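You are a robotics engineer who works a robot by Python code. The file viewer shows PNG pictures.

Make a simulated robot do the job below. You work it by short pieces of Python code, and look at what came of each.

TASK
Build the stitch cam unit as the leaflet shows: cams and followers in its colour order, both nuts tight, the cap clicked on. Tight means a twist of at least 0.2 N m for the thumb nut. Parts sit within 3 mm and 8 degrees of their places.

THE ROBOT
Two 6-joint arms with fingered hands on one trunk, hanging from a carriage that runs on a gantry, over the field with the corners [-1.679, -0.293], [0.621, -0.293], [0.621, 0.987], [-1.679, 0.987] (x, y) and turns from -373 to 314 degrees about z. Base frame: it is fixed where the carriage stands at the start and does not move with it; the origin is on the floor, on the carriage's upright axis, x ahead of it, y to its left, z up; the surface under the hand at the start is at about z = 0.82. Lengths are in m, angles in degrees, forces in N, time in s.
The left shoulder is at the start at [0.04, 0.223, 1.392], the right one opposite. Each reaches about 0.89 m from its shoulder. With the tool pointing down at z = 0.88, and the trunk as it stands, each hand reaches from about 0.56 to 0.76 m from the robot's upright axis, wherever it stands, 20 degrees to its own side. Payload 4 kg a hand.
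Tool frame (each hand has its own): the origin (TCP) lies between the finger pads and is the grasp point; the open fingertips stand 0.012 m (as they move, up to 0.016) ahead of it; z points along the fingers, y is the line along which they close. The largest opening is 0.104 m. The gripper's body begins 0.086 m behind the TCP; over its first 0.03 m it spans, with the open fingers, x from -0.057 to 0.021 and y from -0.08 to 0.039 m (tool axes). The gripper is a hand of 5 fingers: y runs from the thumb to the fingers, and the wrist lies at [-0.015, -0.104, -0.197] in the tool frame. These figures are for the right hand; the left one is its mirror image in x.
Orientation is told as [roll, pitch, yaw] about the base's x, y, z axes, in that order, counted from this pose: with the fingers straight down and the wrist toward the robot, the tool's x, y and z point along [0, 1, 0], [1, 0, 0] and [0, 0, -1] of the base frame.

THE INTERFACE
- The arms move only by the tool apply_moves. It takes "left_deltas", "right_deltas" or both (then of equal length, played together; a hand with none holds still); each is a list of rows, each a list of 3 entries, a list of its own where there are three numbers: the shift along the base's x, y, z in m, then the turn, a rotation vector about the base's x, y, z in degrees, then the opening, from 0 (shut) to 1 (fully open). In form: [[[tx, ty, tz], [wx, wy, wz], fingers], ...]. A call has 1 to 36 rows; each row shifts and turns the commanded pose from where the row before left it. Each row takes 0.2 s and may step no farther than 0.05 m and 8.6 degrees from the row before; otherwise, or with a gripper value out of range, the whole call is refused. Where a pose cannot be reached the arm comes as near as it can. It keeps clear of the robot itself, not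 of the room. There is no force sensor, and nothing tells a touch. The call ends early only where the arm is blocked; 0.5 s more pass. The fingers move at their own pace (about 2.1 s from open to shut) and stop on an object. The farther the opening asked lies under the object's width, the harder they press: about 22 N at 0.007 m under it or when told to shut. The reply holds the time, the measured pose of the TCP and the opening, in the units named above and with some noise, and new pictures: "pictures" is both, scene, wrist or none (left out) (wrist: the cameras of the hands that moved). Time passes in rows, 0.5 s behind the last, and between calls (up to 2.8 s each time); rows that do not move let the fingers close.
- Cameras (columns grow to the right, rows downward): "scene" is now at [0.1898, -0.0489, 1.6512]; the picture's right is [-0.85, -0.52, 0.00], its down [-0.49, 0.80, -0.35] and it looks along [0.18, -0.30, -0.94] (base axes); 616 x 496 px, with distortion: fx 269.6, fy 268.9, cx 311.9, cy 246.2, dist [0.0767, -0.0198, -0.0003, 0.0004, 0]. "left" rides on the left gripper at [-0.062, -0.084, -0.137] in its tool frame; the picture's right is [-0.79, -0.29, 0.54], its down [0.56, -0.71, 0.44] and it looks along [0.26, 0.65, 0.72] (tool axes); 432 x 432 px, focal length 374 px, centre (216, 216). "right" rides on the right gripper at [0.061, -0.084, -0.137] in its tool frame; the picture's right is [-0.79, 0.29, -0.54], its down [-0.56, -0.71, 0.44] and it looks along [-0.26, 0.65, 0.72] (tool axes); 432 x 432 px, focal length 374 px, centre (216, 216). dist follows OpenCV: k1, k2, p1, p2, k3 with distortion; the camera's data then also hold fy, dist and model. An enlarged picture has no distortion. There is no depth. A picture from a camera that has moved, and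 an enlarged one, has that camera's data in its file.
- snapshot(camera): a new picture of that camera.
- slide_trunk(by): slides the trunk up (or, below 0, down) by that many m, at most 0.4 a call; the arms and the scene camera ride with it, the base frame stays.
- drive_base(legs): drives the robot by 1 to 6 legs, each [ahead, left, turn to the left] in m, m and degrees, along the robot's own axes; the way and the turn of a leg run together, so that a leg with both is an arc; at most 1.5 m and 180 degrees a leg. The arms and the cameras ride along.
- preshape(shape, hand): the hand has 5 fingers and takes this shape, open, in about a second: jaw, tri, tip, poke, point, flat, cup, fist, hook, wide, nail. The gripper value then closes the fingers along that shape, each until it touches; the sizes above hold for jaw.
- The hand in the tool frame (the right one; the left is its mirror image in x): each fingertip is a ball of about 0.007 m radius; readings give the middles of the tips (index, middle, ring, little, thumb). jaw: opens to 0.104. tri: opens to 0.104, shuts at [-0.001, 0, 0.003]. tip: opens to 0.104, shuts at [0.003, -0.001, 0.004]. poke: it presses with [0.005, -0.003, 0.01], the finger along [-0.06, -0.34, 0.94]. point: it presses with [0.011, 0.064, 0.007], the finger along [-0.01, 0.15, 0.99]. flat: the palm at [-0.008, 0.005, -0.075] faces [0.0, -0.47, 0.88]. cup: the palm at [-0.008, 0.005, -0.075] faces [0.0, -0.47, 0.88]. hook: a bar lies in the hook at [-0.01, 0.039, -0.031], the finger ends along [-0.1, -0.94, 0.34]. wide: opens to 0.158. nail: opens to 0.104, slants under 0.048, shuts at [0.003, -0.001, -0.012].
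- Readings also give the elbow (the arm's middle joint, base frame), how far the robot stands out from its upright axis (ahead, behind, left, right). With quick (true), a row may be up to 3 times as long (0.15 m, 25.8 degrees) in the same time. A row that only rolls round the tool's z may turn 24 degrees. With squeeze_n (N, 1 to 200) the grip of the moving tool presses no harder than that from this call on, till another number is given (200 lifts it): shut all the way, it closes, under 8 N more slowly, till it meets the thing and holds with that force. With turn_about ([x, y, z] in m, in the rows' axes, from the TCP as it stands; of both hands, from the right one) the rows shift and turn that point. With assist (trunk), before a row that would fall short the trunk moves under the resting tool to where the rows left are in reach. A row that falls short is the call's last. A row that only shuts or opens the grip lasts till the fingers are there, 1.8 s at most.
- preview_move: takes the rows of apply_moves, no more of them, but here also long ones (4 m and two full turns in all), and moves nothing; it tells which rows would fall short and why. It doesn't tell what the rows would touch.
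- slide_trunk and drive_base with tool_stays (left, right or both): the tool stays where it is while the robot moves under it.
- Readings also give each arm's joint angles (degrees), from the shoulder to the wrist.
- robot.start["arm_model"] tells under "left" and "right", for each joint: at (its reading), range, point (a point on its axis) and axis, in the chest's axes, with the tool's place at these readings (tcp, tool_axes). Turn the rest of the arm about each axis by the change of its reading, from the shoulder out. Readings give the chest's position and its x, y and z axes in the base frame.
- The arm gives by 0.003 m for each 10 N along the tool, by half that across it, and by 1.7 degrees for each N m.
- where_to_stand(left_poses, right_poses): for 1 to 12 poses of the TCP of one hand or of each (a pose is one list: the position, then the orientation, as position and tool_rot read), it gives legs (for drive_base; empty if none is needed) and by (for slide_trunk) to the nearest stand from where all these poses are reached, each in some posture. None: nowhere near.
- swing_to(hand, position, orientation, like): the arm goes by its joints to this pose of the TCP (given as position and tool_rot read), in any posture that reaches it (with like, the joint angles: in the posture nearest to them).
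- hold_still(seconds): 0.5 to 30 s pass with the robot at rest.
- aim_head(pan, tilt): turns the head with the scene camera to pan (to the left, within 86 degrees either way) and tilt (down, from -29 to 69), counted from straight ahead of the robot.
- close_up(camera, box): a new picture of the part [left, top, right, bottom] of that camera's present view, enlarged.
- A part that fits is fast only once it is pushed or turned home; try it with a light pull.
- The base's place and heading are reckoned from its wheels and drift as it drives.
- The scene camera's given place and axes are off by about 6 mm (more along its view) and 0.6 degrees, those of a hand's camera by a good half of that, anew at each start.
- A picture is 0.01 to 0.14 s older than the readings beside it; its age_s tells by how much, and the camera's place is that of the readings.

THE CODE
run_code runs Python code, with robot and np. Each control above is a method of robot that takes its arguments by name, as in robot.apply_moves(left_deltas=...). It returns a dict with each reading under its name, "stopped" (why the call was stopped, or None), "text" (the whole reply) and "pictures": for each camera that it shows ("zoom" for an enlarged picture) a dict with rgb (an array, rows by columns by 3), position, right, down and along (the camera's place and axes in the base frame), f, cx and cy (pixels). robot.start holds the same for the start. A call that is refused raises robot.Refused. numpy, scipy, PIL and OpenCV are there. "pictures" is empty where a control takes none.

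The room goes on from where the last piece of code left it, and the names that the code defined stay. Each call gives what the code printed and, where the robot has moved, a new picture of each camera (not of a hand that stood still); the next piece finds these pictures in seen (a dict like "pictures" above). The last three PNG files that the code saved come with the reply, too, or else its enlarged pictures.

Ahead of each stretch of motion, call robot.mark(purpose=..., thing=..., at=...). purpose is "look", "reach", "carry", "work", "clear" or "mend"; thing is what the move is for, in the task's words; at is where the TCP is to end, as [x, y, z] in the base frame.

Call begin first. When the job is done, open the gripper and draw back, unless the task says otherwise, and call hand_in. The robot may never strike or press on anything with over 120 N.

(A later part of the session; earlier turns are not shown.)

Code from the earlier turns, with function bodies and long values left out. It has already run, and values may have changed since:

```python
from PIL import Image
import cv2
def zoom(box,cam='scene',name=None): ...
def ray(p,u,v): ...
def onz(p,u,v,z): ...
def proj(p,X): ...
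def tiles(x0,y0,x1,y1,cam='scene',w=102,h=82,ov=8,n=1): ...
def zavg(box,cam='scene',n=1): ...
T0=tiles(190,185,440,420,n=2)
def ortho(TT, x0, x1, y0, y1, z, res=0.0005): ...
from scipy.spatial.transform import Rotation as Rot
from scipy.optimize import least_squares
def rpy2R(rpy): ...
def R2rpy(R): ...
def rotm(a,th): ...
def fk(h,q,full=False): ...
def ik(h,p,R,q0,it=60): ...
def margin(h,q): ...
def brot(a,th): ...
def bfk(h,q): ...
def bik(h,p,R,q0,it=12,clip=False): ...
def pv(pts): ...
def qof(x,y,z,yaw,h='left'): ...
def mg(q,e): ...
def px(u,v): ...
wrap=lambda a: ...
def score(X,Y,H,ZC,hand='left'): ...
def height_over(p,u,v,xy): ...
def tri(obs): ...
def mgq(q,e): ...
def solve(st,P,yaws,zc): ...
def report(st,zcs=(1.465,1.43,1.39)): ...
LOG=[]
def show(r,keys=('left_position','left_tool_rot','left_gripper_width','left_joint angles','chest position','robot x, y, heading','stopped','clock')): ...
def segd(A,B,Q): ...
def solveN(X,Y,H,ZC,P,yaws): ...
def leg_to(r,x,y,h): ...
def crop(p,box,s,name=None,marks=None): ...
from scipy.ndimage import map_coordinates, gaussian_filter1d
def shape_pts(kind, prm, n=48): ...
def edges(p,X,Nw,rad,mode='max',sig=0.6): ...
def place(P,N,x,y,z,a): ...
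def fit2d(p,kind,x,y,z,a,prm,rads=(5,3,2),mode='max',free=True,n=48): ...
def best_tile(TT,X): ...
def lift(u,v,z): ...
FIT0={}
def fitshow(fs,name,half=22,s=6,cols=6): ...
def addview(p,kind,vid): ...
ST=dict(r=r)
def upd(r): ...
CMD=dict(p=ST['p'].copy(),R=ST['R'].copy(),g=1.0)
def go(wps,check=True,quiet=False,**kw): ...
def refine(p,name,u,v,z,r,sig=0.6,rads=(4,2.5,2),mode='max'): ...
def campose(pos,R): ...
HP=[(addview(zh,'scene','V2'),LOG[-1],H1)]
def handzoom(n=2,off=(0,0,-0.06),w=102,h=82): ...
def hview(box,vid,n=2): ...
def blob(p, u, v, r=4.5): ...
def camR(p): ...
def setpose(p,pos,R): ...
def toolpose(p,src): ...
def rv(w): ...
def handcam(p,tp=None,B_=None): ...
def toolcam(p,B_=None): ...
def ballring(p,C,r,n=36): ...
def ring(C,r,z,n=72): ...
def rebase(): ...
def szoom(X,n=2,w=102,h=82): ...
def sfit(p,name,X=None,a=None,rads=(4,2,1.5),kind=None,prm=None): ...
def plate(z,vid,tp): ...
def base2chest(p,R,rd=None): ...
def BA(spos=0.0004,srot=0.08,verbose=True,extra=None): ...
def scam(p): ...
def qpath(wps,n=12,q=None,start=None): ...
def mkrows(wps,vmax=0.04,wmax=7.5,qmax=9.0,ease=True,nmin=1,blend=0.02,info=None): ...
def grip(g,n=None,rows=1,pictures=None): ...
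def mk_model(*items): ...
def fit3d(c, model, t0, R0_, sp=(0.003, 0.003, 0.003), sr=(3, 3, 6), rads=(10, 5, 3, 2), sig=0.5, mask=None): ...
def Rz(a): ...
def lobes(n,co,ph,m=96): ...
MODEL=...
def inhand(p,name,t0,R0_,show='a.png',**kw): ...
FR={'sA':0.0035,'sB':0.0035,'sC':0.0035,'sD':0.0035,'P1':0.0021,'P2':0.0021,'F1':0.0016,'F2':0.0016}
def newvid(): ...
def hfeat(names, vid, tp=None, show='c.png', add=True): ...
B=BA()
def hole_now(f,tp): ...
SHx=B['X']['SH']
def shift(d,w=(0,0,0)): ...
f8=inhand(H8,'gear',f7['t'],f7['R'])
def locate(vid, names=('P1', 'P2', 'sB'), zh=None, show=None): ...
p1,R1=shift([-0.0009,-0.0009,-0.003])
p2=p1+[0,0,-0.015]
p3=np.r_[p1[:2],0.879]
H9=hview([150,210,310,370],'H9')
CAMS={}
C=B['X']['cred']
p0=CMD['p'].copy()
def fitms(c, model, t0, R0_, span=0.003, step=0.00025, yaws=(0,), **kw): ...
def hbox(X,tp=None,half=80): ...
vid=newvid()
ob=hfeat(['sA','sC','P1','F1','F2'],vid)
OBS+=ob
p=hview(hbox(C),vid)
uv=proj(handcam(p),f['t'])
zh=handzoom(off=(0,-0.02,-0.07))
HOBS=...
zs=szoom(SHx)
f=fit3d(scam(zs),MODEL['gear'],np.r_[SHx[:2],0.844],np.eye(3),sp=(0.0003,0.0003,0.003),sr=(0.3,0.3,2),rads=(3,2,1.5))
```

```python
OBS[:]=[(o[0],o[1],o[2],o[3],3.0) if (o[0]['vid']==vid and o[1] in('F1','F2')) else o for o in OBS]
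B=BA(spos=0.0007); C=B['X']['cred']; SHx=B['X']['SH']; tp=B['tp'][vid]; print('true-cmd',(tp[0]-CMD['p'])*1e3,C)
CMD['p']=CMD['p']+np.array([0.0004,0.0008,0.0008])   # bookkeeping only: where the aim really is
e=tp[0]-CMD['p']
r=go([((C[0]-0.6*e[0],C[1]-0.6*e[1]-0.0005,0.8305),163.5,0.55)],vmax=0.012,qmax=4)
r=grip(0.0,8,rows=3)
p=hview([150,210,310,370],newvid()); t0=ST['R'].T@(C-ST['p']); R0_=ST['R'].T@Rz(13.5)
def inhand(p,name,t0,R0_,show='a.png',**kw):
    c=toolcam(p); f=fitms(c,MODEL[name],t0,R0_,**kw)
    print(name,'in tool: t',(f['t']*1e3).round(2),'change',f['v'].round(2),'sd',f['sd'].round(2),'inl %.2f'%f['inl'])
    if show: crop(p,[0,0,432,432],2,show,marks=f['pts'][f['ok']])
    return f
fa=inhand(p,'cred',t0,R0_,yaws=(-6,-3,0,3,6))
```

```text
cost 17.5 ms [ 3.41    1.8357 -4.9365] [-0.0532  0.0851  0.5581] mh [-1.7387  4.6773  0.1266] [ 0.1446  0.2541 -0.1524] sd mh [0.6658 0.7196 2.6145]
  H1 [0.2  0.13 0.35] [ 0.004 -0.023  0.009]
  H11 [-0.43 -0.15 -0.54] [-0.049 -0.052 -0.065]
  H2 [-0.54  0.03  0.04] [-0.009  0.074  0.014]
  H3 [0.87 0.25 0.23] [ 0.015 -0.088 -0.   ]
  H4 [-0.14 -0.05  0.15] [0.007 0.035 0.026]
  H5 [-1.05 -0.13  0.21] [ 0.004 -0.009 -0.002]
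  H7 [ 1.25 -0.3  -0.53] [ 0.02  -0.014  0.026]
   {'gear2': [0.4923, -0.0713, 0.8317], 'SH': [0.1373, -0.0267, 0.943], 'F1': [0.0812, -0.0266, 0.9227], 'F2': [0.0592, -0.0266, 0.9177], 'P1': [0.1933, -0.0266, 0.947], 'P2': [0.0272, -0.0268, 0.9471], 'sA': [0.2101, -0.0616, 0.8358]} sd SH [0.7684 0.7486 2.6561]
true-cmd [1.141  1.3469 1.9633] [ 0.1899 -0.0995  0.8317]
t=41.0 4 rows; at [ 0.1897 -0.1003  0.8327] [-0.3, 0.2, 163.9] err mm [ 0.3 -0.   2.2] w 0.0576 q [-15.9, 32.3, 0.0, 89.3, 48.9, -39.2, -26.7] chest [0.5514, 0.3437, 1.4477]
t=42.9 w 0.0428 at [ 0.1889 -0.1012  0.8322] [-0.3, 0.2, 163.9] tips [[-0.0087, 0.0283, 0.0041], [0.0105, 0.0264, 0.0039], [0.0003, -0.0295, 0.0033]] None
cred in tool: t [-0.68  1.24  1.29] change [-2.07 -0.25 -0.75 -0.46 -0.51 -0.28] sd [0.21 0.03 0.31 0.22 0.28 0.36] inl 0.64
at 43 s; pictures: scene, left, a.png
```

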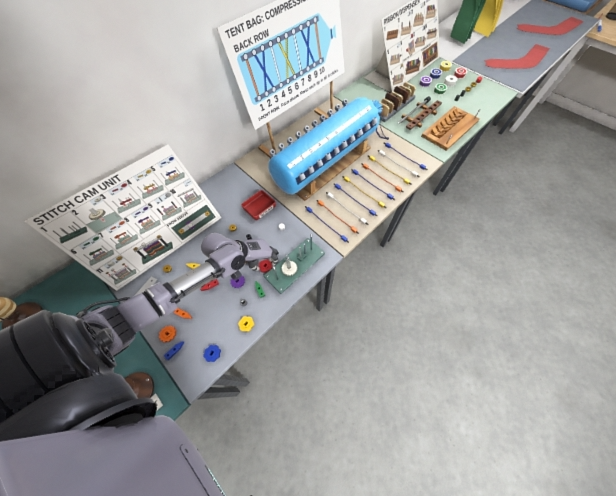

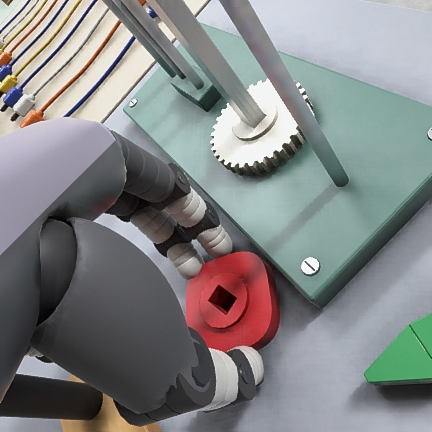

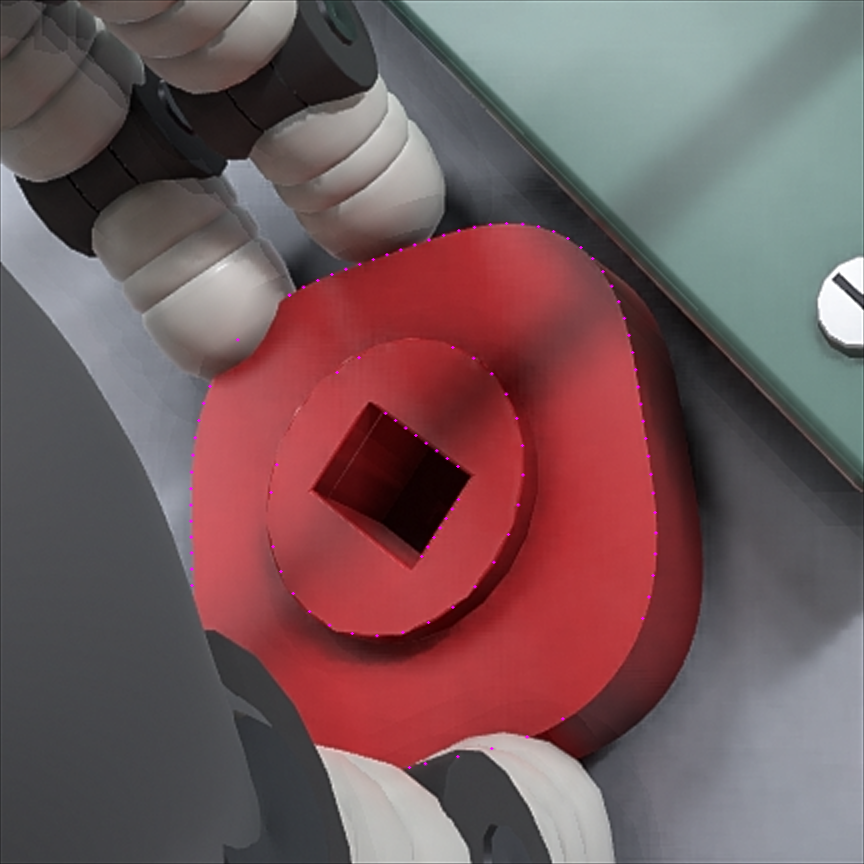

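```python
for k,(n,co,ph) in CAMS.items():
    MODEL[k]=mk_model(('rect',[0.0126,0.0086],[0,0,0],32),('circ',[0.01225],[0,0,0],32),(lobes(n,[0.0235,0.0015],0,96),None,[0,0,-0.002],0))
p11=[o[0] for o in OBS if o[0]['vid']==vid and o[1]=='cred'][0]
f=fitms(handcam(p11,B['tp'][vid]),MODEL['cred'],C,Rz(13.5),sp=(0.003,0.003,0.003),sr=(0.2,0.2,5)); print('size check',f['v'],f['inl'])
fa=inhand(p,'cred',t0,R0_,yaws=(-6,-3,0,3,6),show=None)
def fit_multi(cs,model,t0,R0_,sp=(0.003,0.003,0.002),sr=(1.5,1.5,3),radmm=(0.8,0.5,0.35)):
    P,N,T=model; v=np.zeros(6); sp=np.array(sp); sr=np.radians(sr); pose=lambda v:(t0+v[:3],rv(v[3:])@R0_)
    for rm in radmm:
        t,R=pose(v); D=[]
        for c in cs:
            s=c['f']/np.linalg.norm(t-c['position'])*1e-3; rad=max(1.5,rm*s*(1 if s>3 else 2.0)); E,nn,g=edges(c,t+P@R.T,(N@R.T,T@R.T),rad,sig=max(0.6,rad/6)); D.append((c,E,nn,np.minimum(g/max(np.percentile(g,50),2),1.0),max(0.45,rad/5)))
        def f(v):
            t,R=pose(v); r=[v[:3]/sp,v[3:]/sr]
            for c,E,nn,w,s in D:
                d=np.sum((proj(c,t+P@R.T)-E)*nn,1); r.append(w*np.sign(d)*np.sqrt(np.log1p((d/s)**2))*0.6)
            return np.concatenate(r)
        v=least_squares(f,v+1e-7,x_scale=[1e-3]*3+[0.02]*3).x
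    t,R=pose(v); oks=[(np.abs(np.sum((proj(c,t+P@R.T)-E)*nn,1))<1.6*s)&(w>0.15) for c,E,nn,w,s in D]
    return t,R,oks,v
def held(name,fprev,names=('P1','P2','sB','sA'),box=(150,210,310,370),yaws=(-3,0,3),sbox=70,span=0.003):
    # true pose of the held part in the base frame, from both cameras
    vid=newvid(); p=hview(list(box),vid); f=inhand(p,name,fprev['t'],fprev['R'],show=None,yaws=yaws,span=span); tp=locate(vid,names); t,R=hole_now(f,tp)
    cs=scam(ST['zh']); cs['cx']+=ST['dpx'][0]; cs['cy']+=ST['dpx'][1]; ch=handcam(p,tp)
    t2,R2,oks,v=fit_multi([ch,cs],MODEL[name],t,R); print('  joint fit moves it by',(v[:3]*1e3).round(2),np.degrees(v[3:]).round(2),'inl',[round(o.mean(),2) for o in oks])
    P=MODEL[name][0]; u,w=proj(cs,t2).round()
    Image.fromarray(np.hstack([crop(p,[0,0,432,432],1.5,marks=proj(ch,t2+P@R2.T)[oks[0]]),crop(cs,[u-sbox,w-sbox,u+sbox,w+sbox],648/(2*sbox)+1e-6,marks=proj(cs,t2+P@R2.T)[oks[1]])])).save('a.png')
    f['t']=tp[1].T@(t2-tp[0]); f['R']=tp[1].T@R2; f['tp']=tp; f['T']=t2; f['RR']=R2; f['pic']=p; return f
def align(f,target,yaw=0.0,sym=180,below=0.010,tilt=1.0):
    # correction that puts the part's lower face centre over target, level and at the given yaw
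    t,R=f['T'],f['RR']; e=Rot.from_matrix(R).as_euler('ZYX',degrees=True); dy=(e[0]-yaw+sym/2)%sym-sym/2 if sym else 0
    z=R[:,2]; wt=np.cross(z,[0,0,1.0])*tilt; W=Rz(-dy)@rv(wt); bot=t-R[:,2]*below; bot2=f['tp'][0]+W@(bot-f['tp'][0])
    d=np.r_[np.array(target[:2])-bot2[:2],0]; print('  off mm',((bot[:2]-target[:2])*1e3).round(2),'yaw %.1f'%dy,'tilt',np.degrees(wt[:2]).round(1),'lower face z %.4f'%bot[2])
    return CMD['p']+d,W@CMD['R'],bot2[2]
def place_pose(f,target,yaw,z):
    # tool pose that would put the part's origin at (target, z) with the given yaw, tool upright
    Rp=Rz(yaw); Rt=Rp@f['R'].T; a=np.degrees(np.arctan2(Rt[1,1],Rt[0,1])); Rt=rpy2R([0,0,a]); return np.r_[target[:2],z]-Rt@f['t'],a
pp,a=place_pose(fa,SHx,0,0.960); print(pp,a)
robot.mark(purpose='carry',thing='red cam',at=[SHx[0],SHx[1],0.905])
p0=CMD['p'].copy()
r=go([(p0+[0,-0.001,0.02],None,0),((0.175,-0.095,0.955),158,0),((0.15,-0.06,0.972),a+2,0),(np.r_[pp[:2],0.970],a,0),(pp,a,0)],vmax=[0.009,0.035,0.03,0.025,0.012],qmax=6)
fb=held('cred',fa); al=align(fb,SHx)
```

```text
size check [ 0.0244  0.081  -0.1506 -0.0331 -0.145  -0.1084] 0.78125
cred in tool: t [-1.12  0.69  0.44] change [-1.39 -0.14  0.11 -0.23 -0.19 -0.25] sd [0.22 0.03 0.32 0.2  0.29 0.32] inl 0.63
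[ 0.1373 -0.028   0.9604] 150.64566477203337
t=45.3 10 rows; at [ 0.1378 -0.0284  0.9603] [-0.3, 0.5, 150.6] err mm [ 0.5 -0.4 -0.1] w 0.0428 q [-10.8, 34.6, 0.0, 110.7, 46.7, -61.8, -20.7] chest [0.5515, 0.3436, 1.4477]
cred in tool: t [-1.38  0.57  0.34] change [ 0.23  0.17  0.1   0.27 -0.38  0.66] sd [0.19 0.04 0.27 0.22 0.24 0.38] inl 0.62
  P1 off mm [ 0.46 -1.57] r 1.95 inl 1.00 
  P2 off mm [ 1.92 -1.27] r 2.02 inl 0.79 
  true-read mm [-0.14  1.59  1.22] [ 0.02 -0.    0.05] n 2 4 scene shift px [-0.6 -0.3] max res 0.4
  joint fit moves it by [-0.14 -0.01 -0.21] [0.15 0.1  0.1 ] inl [np.float64(0.5), np.float64(0.86)]
  off mm [0.55 1.37] yaw 0.8 tilt [-0.1  0.7] lower face z 0.9510
at 45 s; pictures: scene, left, a.png
```

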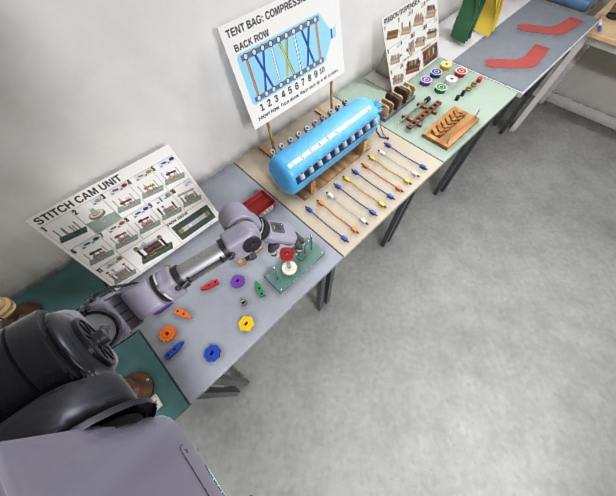

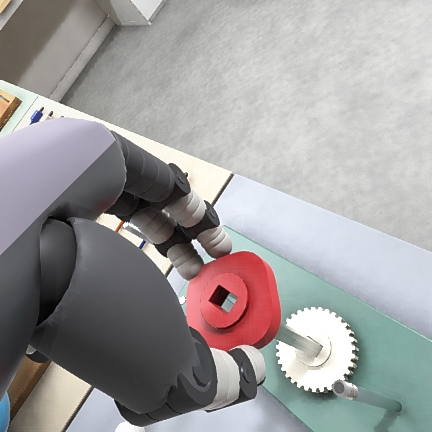

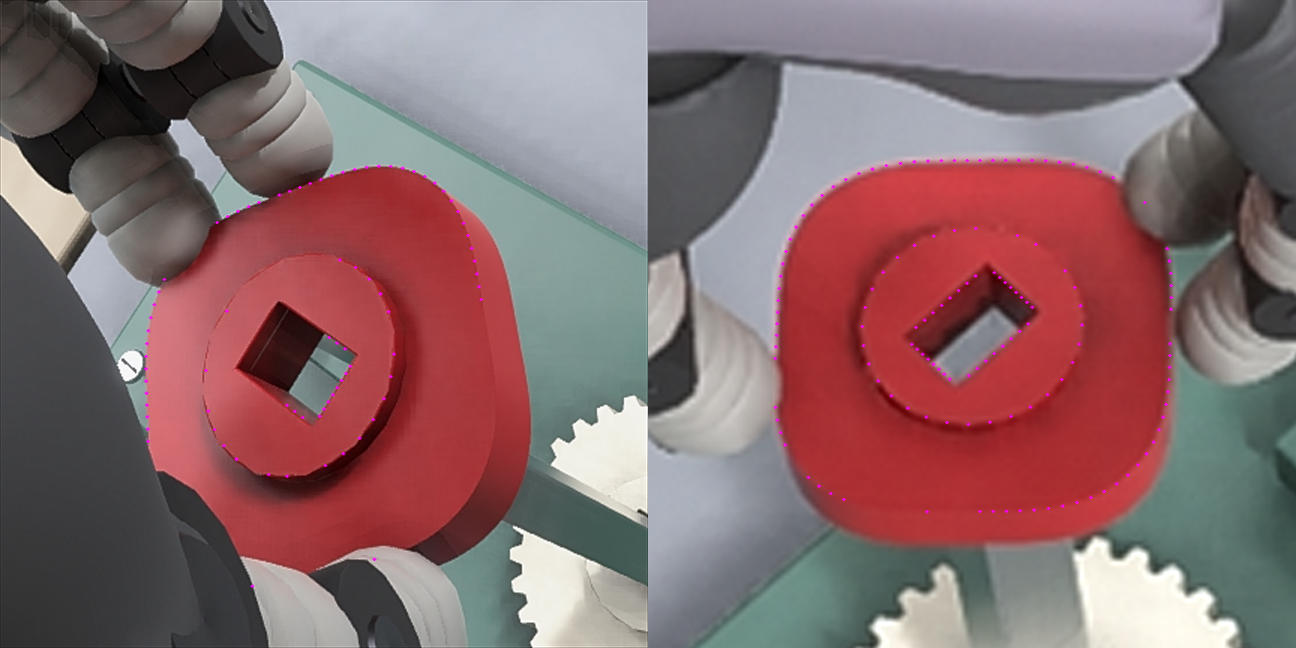

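```python
def insert(al,zs,vs,g=0):
    p1,R1,zb=al; w=[(p1+[0,0,-0.002],R1,g)]+[(np.r_[p1[:2],z],R1,g) for z in zs]
    return go(w,vmax=[0.003]+list(vs),ease=False,blend=0.0005,qmax=5)
r=insert(al,[0.936,0.922,0.902],[0.012,0.007,0.011])
p=hview([150,210,310,370],newvid()); fc=inhand(p,'cred',fb['t'],fb['R'],span=0.001)
zh=handzoom(off=(0,0,-0.02),n=1); crop(zh,[100,80,550,450],2,'b.png');
```

```text
t=47.0 7 rows; at [ 0.137  -0.0291  0.9019] [0.0, -0.2, 150.2] err mm [ 0.1  0.3 -0.1] w 0.0427 q [-9.3, 28.7, 0.0, 100.8, 46.3, -57.0, -30.7] chest [0.5515, 0.3437, 1.4477]
cred in tool: t [-1.11  0.74  0.4 ] change [-0.14 -0.14  0.14  0.02 -0.26 -0.93] sd [0.2  0.03 0.29 0.21 0.27 0.38] inl 0.57
at 47 s; pictures: scene, left, a.png, b.png
```

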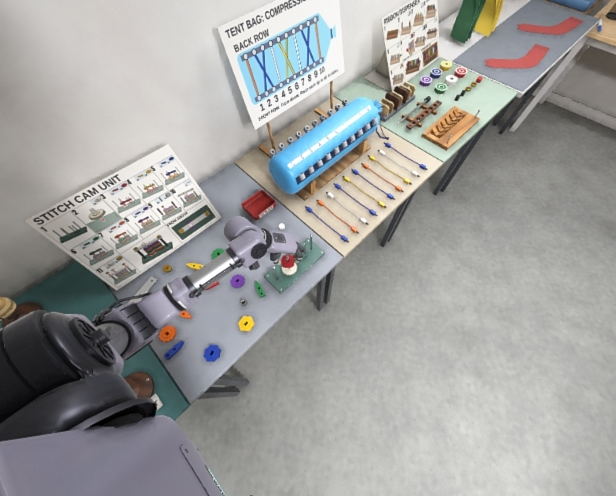

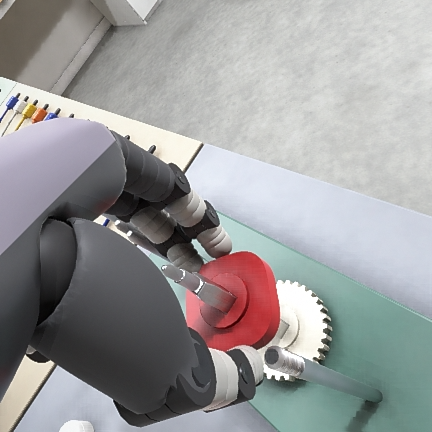

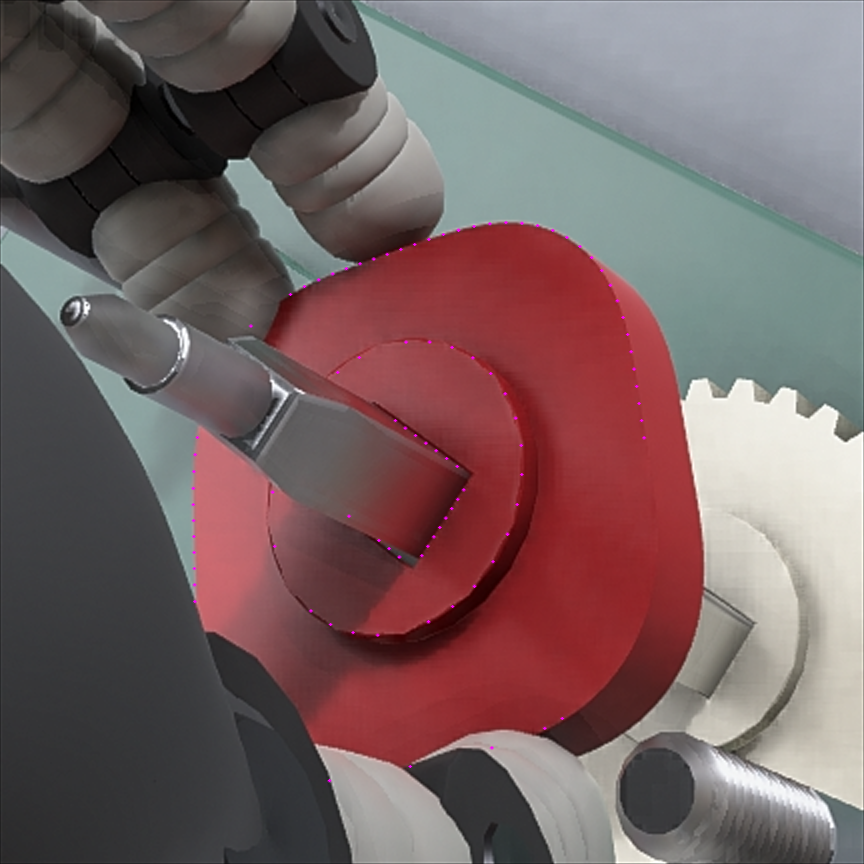

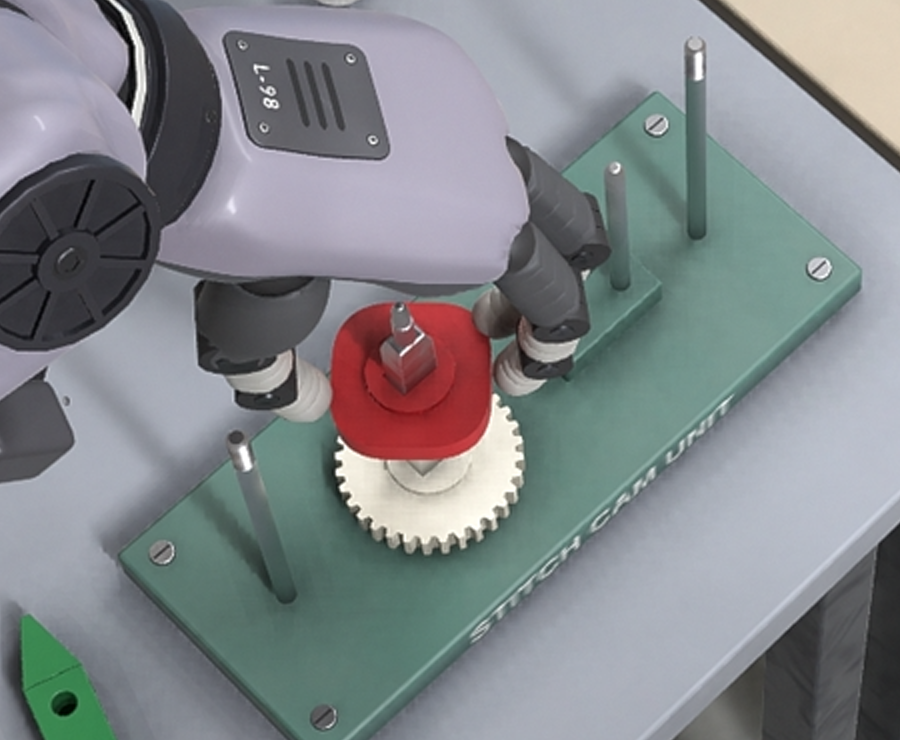

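```python
def fpose(k):
    a,b=B['X'][k+'0'],B['X'][k+'1']; d=a-b; return (a+b)/2,np.degrees(np.arctan2(d[1],d[0]))
# outline of a follower in its own frame, from the first top view
f0,f1=FIT0['fgreen0'],FIT0['fgreen1']; m=np.array([f0['x']+f1['x'],f0['y']+f1['y']])/2; a=np.arctan2(f0['y']-f1['y'],f0['x']-f1['x'])
xs,ys=np.meshgrid(np.arange(-0.028,0.048,0.0001),np.arange(0.016,-0.016,-0.0001)); XX=np.c_[m[0]+xs.ravel()*np.cos(a)-ys.ravel()*np.sin(a),m[1]+xs.ravel()*np.sin(a)+ys.ravel()*np.cos(a),np.full(xs.size,0.83)]
p,_=best_tile(T0,np.r_[m+0.01*np.array([np.cos(a),np.sin(a)]),0.83]); uv=proj(p,XX).astype(np.float32)-0.5
im=cv2.remap(p['rgb'],uv[:,0].reshape(xs.shape),uv[:,1].reshape(xs.shape),cv2.INTER_CUBIC); Image.fromarray(cv2.resize(im,None,fx=1.5,fy=1.5)).save('a.png')
gm=(im[...,1].astype(float)-im[...,0])>45
for x in (-0.015,0,0.015,0.022,0.028,0.034,0.038): col=gm[:,int((x+0.028)/0.0001)]; print(x,ys[col,0].max().round(4),ys[col,0].min().round(4))
print('ends',xs[0,gm[160]].min(),xs[0,gm[160]].max())
def dry(wps,**kw):
    rows,_,_,_=mkrows(wps,**kw); Q=ST['Q']; print(len(rows),'rows; q min',Q.min(0).round(0),'max',Q.max(0).round(0),'end',Q[-1].round(0),'ik err %.4f'%ST['worst']); print(robot.preview_move(left_deltas=rows[:36])['text'].split('\n')[0])
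Fp,Fa_=fpose('fred'); print(Fp,Fa_); p0=CMD['p'].copy()
dry([(np.r_[p0[:2],0.972],None,0.52),((0.27,-0.08,0.965),110,0.35),((Fp[0],Fp[1],0.885),90+Fa_,0.3),((Fp[0],Fp[1],0.855),90+Fa_,0.3)],qmax=6)
```

```text
-0.015 0.0004 -0.0031
0 0.0088 -0.0089
0.015 0.0087 -0.0088
0.022 0.0079 -0.0081
0.028 0.0058 -0.0061
0.034 0.0037 -0.004
0.038 0.0022 -0.0026
ends -0.015400000000000077 0.04059999999999958
[ 0.3618 -0.1743  0.8317] -14.58513431713364
16 rows; q min [ -36.   29.    0.   78.   46.  -83. -125.] max [-10.  74.   0. 114. 105. -43. -21.] end [ -19.   51.    0.   78.   88.  -83. -125.] ik err 0.0000
every row is in reach
at 47 s; pictures: scene, a.png
```

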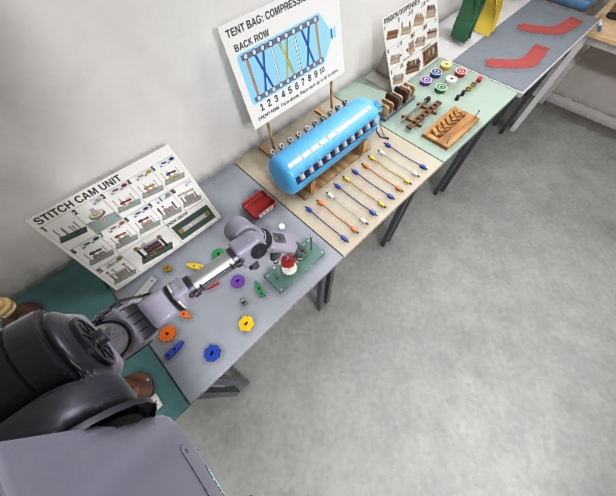

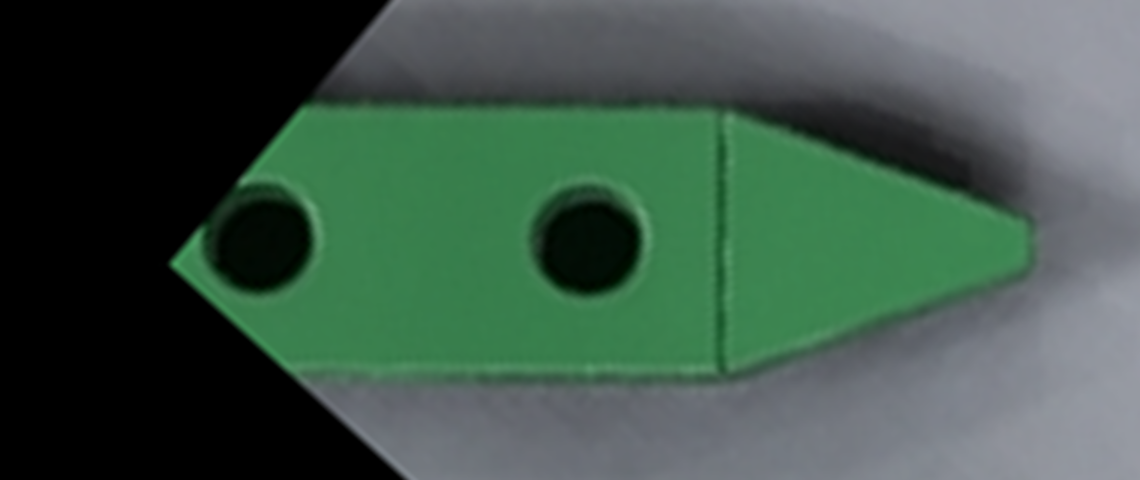

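```python
def poly(pts,per=0.002,skip=0.0015):
    P=[];N=[]; pts=np.array(pts,float)
    for a,b in zip(pts,np.roll(pts,-1,0)):
        L=np.linalg.norm(b-a); d=(b-a)/L; k=max(2,int(L/per)); s=np.linspace(min(skip,L*0.3),L-min(skip,L*0.3),k); P.append(a+s[:,None]*d); N.append(np.tile([d[1],-d[0]],(k,1)))
    return np.vstack(P),np.vstack(N)
FOL=mk_model((poly([(-0.0199,-0.0089),(0.02,-0.0089),(0.0408,-0.0016),(0.0408,0.0016),(0.02,0.0089),(-0.0199,0.0089)]),None,[0,0,0],0),('circ',[0.0036],[0.011,0,0],28),('circ',[0.0036],[-0.011,0,0],28))
for k in ('fred','fyel','fblue','fgreen','forange','fpurple'): MODEL[k]=FOL
robot.mark(purpose='clear',thing='red cam',at=[0.137,-0.029,0.972])
r=grip(0.52,rows=1)
def fgrasp(Fp,a,off=0.002): return Fp+off*np.array([np.cos(np.radians(a)),np.sin(np.radians(a)),0])
Gp=fgrasp(Fp,Fa_)
robot.mark(purpose='reach',thing='red follower',at=[Gp[0],Gp[1],0.831])
r=go([(np.r_[p0[:2],0.975],None,0.52),((0.25,-0.06,0.968),118,0.42),((0.335,-0.135,0.905),88,0.32),((Gp[0],Gp[1],0.876),90+Fa_,0.3),((Gp[0],Gp[1],0.856),90+Fa_,0.3)],vmax=[0.03,0.04,0.04,0.03,0.02],qmax=6.5,blend=0.012)
def look_part(name,X,a,yaws=(-3,0,3),half=80,span=0.003,cen=None):
    # where a lying part is, as the hand camera sees it with the hand at its read pose
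    p=hview(hbox(X if cen is None else cen,half=half),newvid()); f=fitms(handcam(p),MODEL[name],X,Rz(a),sp=(0.003,0.003,0.0007),sr=(0.2,0.2,5),yaws=yaws,span=span)
    f['a']=Rot.from_matrix(f['R']).as_euler('ZYX',degrees=True)[0]; print(name,'seen off mm',((f['t']-X)*1e3).round(2),'yaw %.1f'%f['a'],'inl %.2f'%f['inl']); crop(p,[0,0,432,432],1.6,'a.png',marks=f['pts'][f['ok']]); return f
f=look_part('fred',Fp,Fa_,cen=fgrasp(Fp,Fa_,0.01))
```

```text
t=48.5 w 0.0535 at [ 0.137  -0.0291  0.9022] [0.1, -0.2, 150.2] tips [[-0.0083, 0.0337, 0.0036], [0.0101, 0.0341, 0.0042], [0.0006, -0.0351, 0.0034]] None
t=52.1 16 rows; at [ 0.3639 -0.1751  0.8571] [-0.2, -0.2, 75.5] err mm [ 0.1 -0.3  1.1] w 0.0321 q [-19.4, 51.8, 0.0, 78.7, 89.0, -83.0, -124.9] chest [0.5514, 0.3438, 1.4477]
fred seen off mm [ 0.31 -0.41 -0.87] yaw -14.5 inl 0.54
at 52 s; pictures: scene, left, a.png
```

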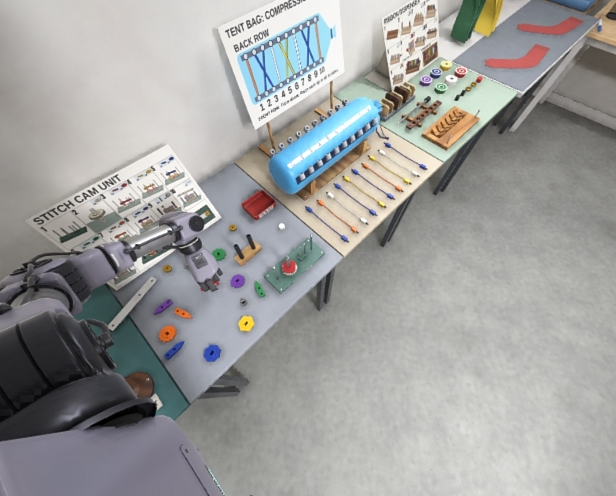

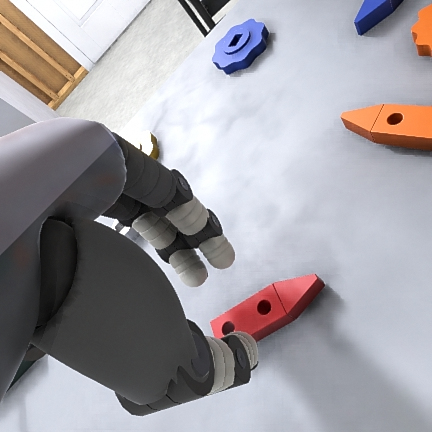

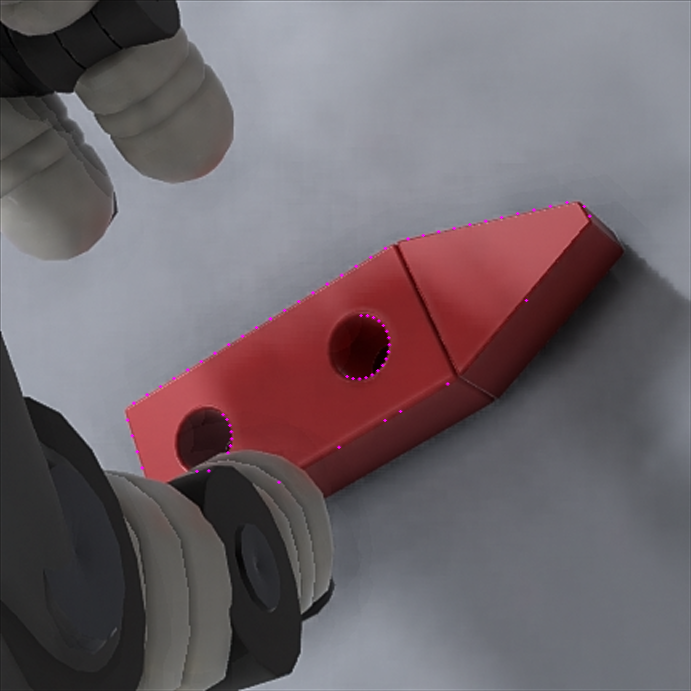

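```python
def descend_grip(Gp,yaw,z=0.8312,n=8,rows=3,g=None):
    e=(ST['p']-CMD['p']); r=go([((Gp[0]-0.5*e[0],Gp[1]-0.5*e[1],z),yaw,g)],vmax=0.011,qmax=4)
    return grip(0.0,n,rows=rows)
r=descend_grip(fgrasp(f['t'],f['a']),90+f['a'])
p=hview([170,200,330,360],newvid()); fa=inhand(p,'fred',ST['R'].T@(f['t']-ST['p']),ST['R'].T@Rz(f['a']),yaws=(-3,0,3),sp=(0.003,0.003,0.001),show='b.png')
FM=(B['X']['F1']+B['X']['F2'])/2
assert 0.012<r['left_gripper_width']<0.02
pp,a=place_pose(fa,FM,0,0.9385); print(pp,a); p0=CMD['p'].copy()
robot.mark(purpose='carry',thing='red follower',at=[pp[0],pp[1],0.902])
r=go([(p0+[0,0,0.02],None,0),((0.33,-0.13,0.90),82,0),((0.25,-0.075,0.972),a,0),((0.11,-0.045,0.975),a,0),(np.r_[pp[:2],0.968],a,0),(pp,a,0)],vmax=[0.009,0.035,0.04,0.04,0.03,0.015],qmax=6.5,blend=0.012)
fb=held('fred',fa,names=('P1','sB','sA'),box=(170,200,330,360)); al=align(fb,FM,sym=360)
```

```text
t=53.3 4 rows; at [ 0.3638 -0.1755  0.8314] [-0.1, 0.1, 75.6] err mm [-0.2 -0.5  0.2] w 0.0321 q [-15.0, 47.1, 0.0, 72.5, 83.8, -84.8, -128.2] chest [0.5514, 0.3437, 1.4477]
t=54.4 w 0.0113 at [ 0.3636 -0.1742  0.8328] [-0.1, 0.0, 75.6] tips [[-0.0074, 0.0108, 0.0052], [0.0095, 0.0118, 0.0037], [0.0002, -0.0179, 0.0029]] None
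fred in tool: t [ 2.03 -0.12  2.81] change [-0.72  0.69 -0.81 -1.02  0.44  3.66] sd [0.19 0.29 0.49 0.53 0.86 0.55] inl 0.56
Traceback (most recent call last):
  File "code52", line 8, in <module>
    assert 0.012<r['left_gripper_width']<0.02
           ^^^^^^^^^^^^^^^^^^^^^^^^^^^^^^^^^^
AssertionError
at 54 s; pictures: scene, left, b.png
```

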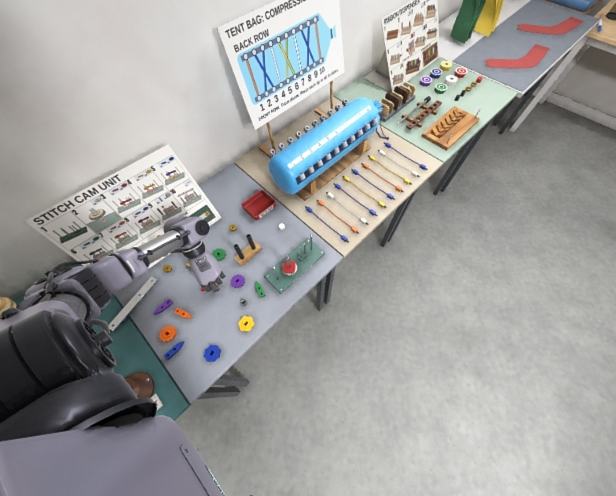

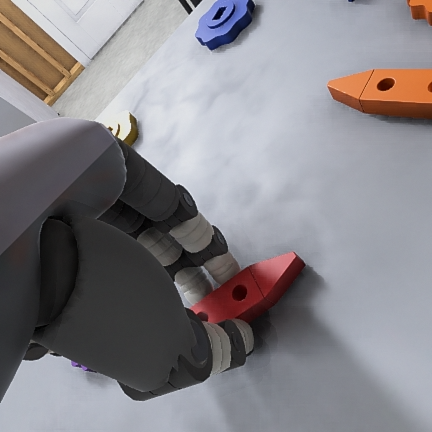

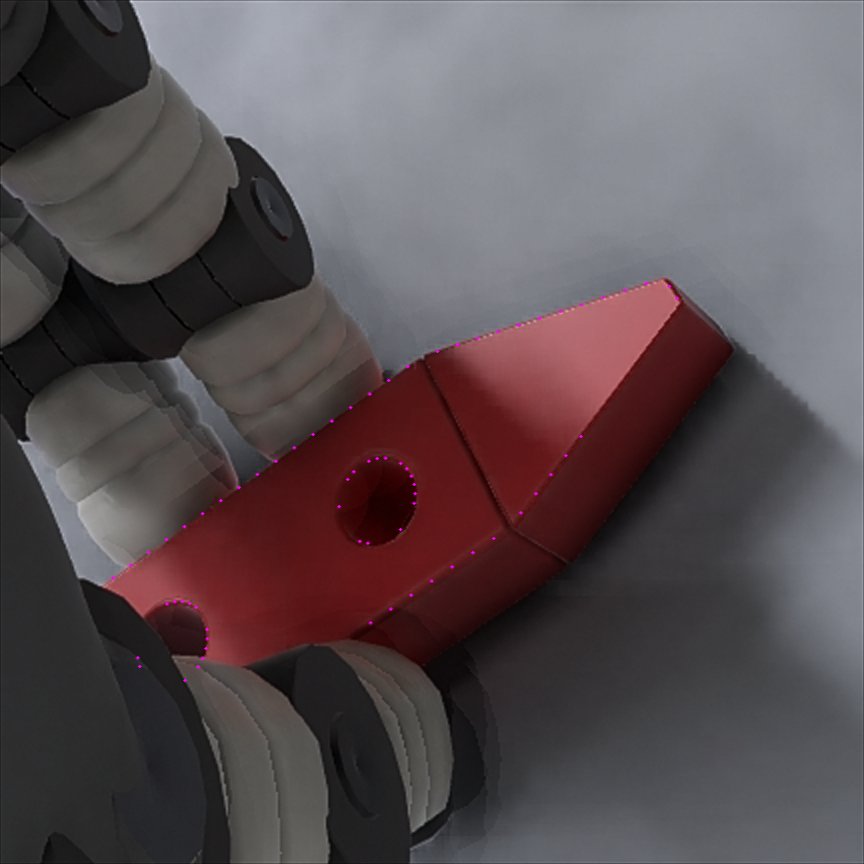

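```python
fa=inhand(p,'fred',ST['R'].T@(f['t']-ST['p']),ST['R'].T@Rz(f['a']),yaws=(-3,0,3),sp=(0.003,0.003,0.0003),show=None)
FM=(B['X']['F1']+B['X']['F2'])/2
pp,a=place_pose(fa,FM,0,0.9395); print(pp,a); p0=CMD['p'].copy()
robot.mark(purpose='carry',thing='red follower',at=[pp[0],pp[1],0.902])
r=go([(p0+[0,0,0.02],None,0),((0.33,-0.13,0.90),82,0),((0.255,-0.075,0.972),a,0),((0.11,-0.06,0.975),a,0),(np.r_[pp[:2],0.965],a,0),(pp,a,0)],vmax=[0.009,0.035,0.04,0.04,0.03,0.015],qmax=6.5,blend=0.012)
fb=held('fred',fa,names=('P1','sB','sA'),box=(170,200,330,360)); al=align(fb,FM,sym=360)
```

```text
fred in tool: t [ 1.79 -0.51  2.1 ] change [-0.48  0.3  -0.1  -1.58 -0.63  2.92] sd [0.11 0.16 0.27 0.44 0.63 0.4 ] inl 0.52
[ 0.072  -0.0262  0.9416] 87.19728120624252
t=58.5 18 rows; at [ 0.0729 -0.0269  0.9411] [-0.1, 0.3, 87.2] err mm [ 0.9 -0.7 -0.5] w 0.0141 q [26.0, 23.4, 0.0, 67.5, 57.5, -101.6, -96.6] chest [0.5515, 0.3437, 1.4477]
fred in tool: t [ 2.37 -0.27  2.21] change [-0.57  0.27 -0.1   0.14  0.98  0.79] sd [0.21 0.33 0.52 0.57 0.82 0.55] inl 0.60
  true-read mm [-2.   -0.04  0.42] [-0.   -0.03 -0.01] n 0 4 scene shift px [-0.6 -0.4] max res 0.5
  joint fit moves it by [ 0.27 -0.42  0.72] [-0.47 -0.23 -0.16] inl [np.float64(0.5), np.float64(0.33)]
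  off mm [-1.42 -1.29] yaw 0.6 tilt [ 2.2 -0.2] lower face z 0.9300
at 58 s; pictures: scene, left, a.png
```

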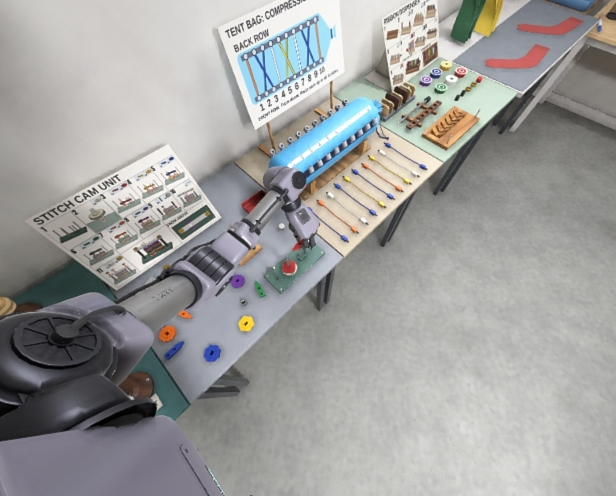

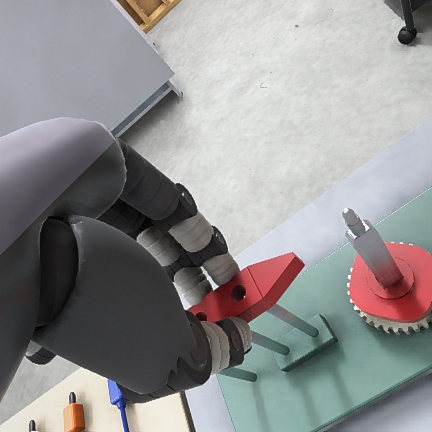

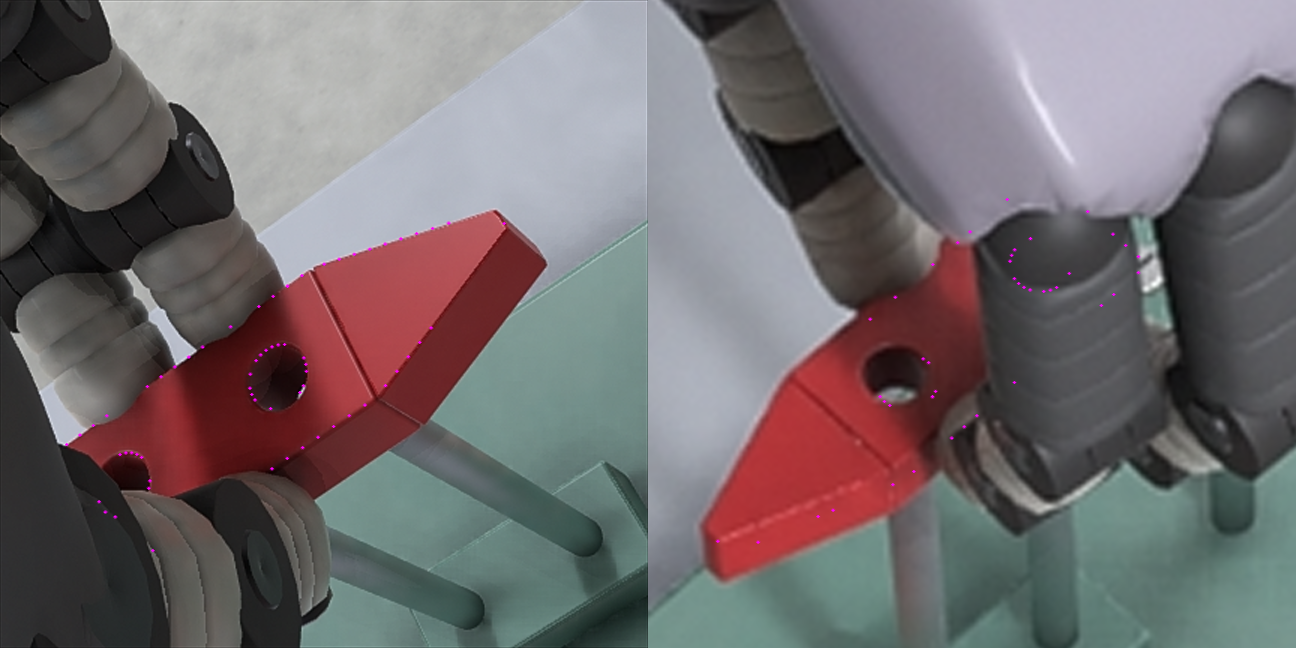

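```python
FR['SH']=0.00115
def sub(model,m): return tuple(a[m] for a in model)
def fit_multi(cs,models,t0,R0_,sp=(0.003,0.003,0.003),sr=(1.5,1.5,3),radmm=(0.7,0.5,0.35)):
    v=np.zeros(6); sp=np.array(sp); sr=np.radians(sr); pose=lambda v:(t0+v[:3],rv(v[3:])@R0_)
    for rm in radmm:
        t,R=pose(v); D=[]
        for c,(P,N,T) in zip(cs,models):
            s=c['f']/np.linalg.norm(t-c['position'])*1e-3; rad=max(1.5,rm*s*(1 if s>3 else 2.0)); E,nn,g=edges(c,t+P@R.T,(N@R.T,T@R.T),rad,sig=max(0.6,rad/6)); D.append((c,P,E,nn,np.minimum(g/max(np.percentile(g,50),2),1.0),max(0.45,rad/4)))
        def f(v):
            t,R=pose(v); r=[v[:3]/sp,v[3:]/sr]
            for c,P,E,nn,w,s in D:
                d=np.sum((proj(c,t+P@R.T)-E)*nn,1); r.append(w*np.sign(d)*np.sqrt(np.log1p((d/s)**2))*0.6)
            return np.concatenate(r)
        v=least_squares(f,v+1e-7,x_scale=[1e-3]*3+[0.02]*3).x
    t,R=pose(v); oks=[(np.abs(np.sum((proj(c,t+P@R.T)-E)*nn,1))<1.6*s)&(w>0.15) for c,P,E,nn,w,s in D]
    return t,R,oks,v
def held(name,fprev,names=('P1','P2','sB','sA'),box=(150,210,310,370),yaws=(-3,0,3),sbox=70,span=0.003,vis=None,ref=(0,0,0),hvis=None):
    vid=newvid(); p=hview(list(box),vid); M=MODEL[name]; Mh=M if hvis is None else sub(M,hvis(M[0])); Ms=M if vis is None else sub(M,vis(M[0]))
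    f=fitms(toolcam(p),Mh,fprev['t'],fprev['R'],yaws=yaws,span=span,sp=(0.003,0.003,0.001),sr=(1.5,1.5,4)); print(name,'in tool',(f['t']*1e3).round(2),'change',f['v'].round(1),'inl %.2f'%f['inl'])
    tp=locate(vid,names); t,R=hole_now(f,tp)
    cs=scam(ST['zh']); cs['cx']+=ST['dpx'][0]; cs['cy']+=ST['dpx'][1]; ch=handcam(p,tp); ref=np.array(ref,float)
    g=fitms(cs,Ms,t,R,span=0.003,sp=(0.003,0.003,0.0001),sr=(0.1,0.1,0.5),rads=(2,1.5))
    X,res=tri([(ch,*proj(ch,t+R@ref)),(cs,*proj(cs,g['t']+g['R']@ref))]); print('  head camera: shift',g['v'][:2].round(2),'inl %.2f'%g['inl'],'rays miss by mm',round(sum(res)*1e3,2),'crossing moves it',((X-t-R@ref)*1e3).round(2))
    t2,R2,oks,v=fit_multi([ch,cs],[Mh,Ms],X-R@ref,R); print('  joint fit moves it by',(v[:3]*1e3).round(2),np.degrees(v[3:]).round(2),'inl',[float(round(o.mean(),2)) for o in oks])
    u,w=proj(cs,t2+R2@ref).round()
    Image.fromarray(np.hstack([crop(p,[0,0,432,432],1.5,marks=proj(ch,t2+Mh[0]@R2.T)[oks[0]]),crop(cs,[u-sbox,w-sbox,u+sbox,w+sbox],648/(2*sbox)+1e-6,marks=proj(cs,t2+Ms[0]@R2.T)[oks[1]])])).save('a.png')
    f['t']=tp[1].T@(t2-tp[0]); f['R']=tp[1].T@R2; f['tp']=tp; f['T']=t2; f['RR']=R2; f['pic']=p; return f
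fkw=dict(names=('SH','P1','sB'),box=(170,200,330,360),vis=lambda P:(P[:,0]>0.006)&((P[:,1]<0.005)|(P[:,0]>0.018)),hvis=lambda P:(P[:,0]>0.0)|((P[:,0]>-0.012)&(P[:,1]>-0.001)),ref=(0.015,0,0))
fb=held('fred',fa,**fkw); al=align(fb,FM,sym=360)
```

```text
fred in tool [ 2.35 -0.3   2.08] change [-0.5  0.2  0.   0.1  1.1  0.7] inl 0.78
  SH off mm [1.72 0.57] r 0.94 inl 0.60 
  true-read mm [-1.84 -0.48 -0.11] [-0.05 -0.18 -0.05] n 1 4 scene shift px [-0.6 -0.4] max res 1.0
  head camera: shift [ 0.01 -2.09] inl 0.87 rays miss by mm 0.02 crossing moves it [ 0.72 -1.25  2.15]
  joint fit moves it by [ 0.    0.19 -0.24] [-1.4  -0.39 -0.5 ] inl [0.76, 0.78]
  off mm [-0.74 -2.59] yaw 0.1 tilt [3.3 0.1] lower face z 0.9308
at 58 s; pictures: a.png
```

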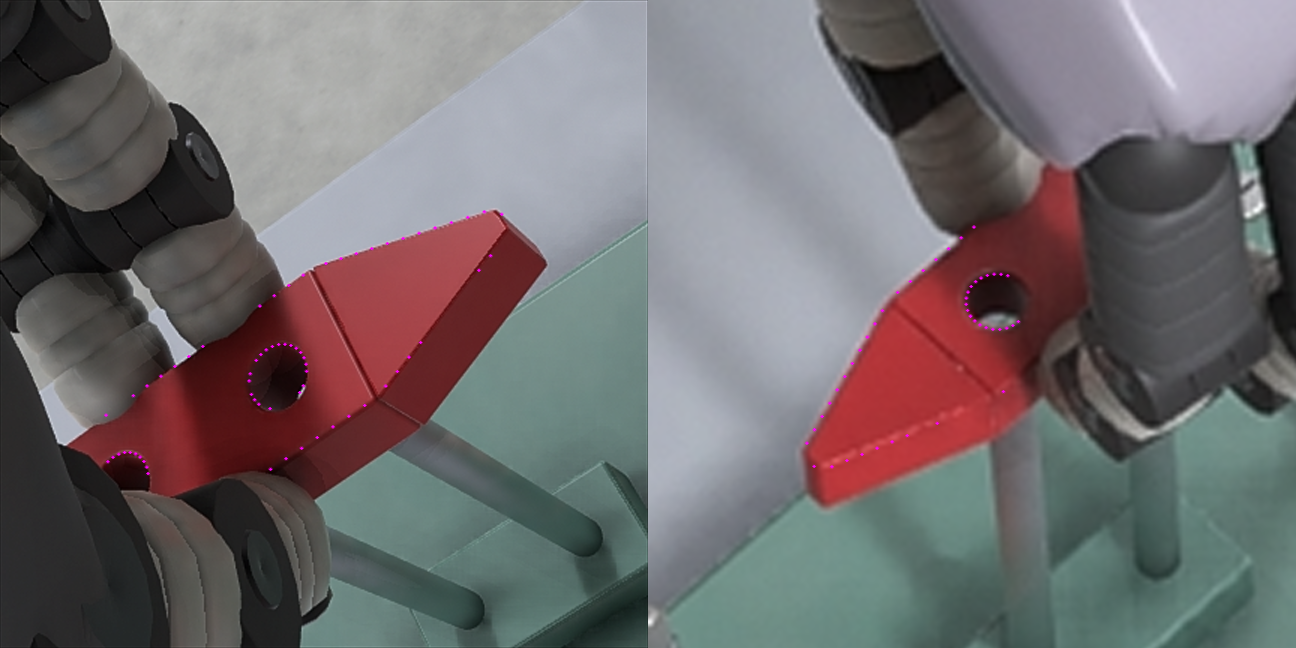

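```python
fb['RR']=rv(np.radians([1.3,0,0]))@fb['RR']
al=align(fb,FM,sym=360)
r=insert(al,[0.934,0.922,0.902],[0.005,0.006,0.010])
p=hview([170,200,330,360],newvid()); crop(p,[0,0,432,432],1.6,'a.png')
zh=handzoom(off=(0,0,-0.02),n=1); crop(zh,[100,80,550,450],2,'b.png');
```

```text
off mm [-0.74 -2.36] yaw 0.1 tilt [2.  0.1] lower face z 0.9308
t=60.2 7 rows; at [ 0.0715 -0.0254  0.9016] [-0.1, -1.4, 87.2] err mm [-1.3 -1.2 -0.4] w 0.0141 q [28.3, 21.7, 0.0, 56.7, 56.2, -97.0, -103.8] chest [0.5513, 0.3437, 1.4477]
at 60 s; pictures: scene, left, a.png, b.png
```

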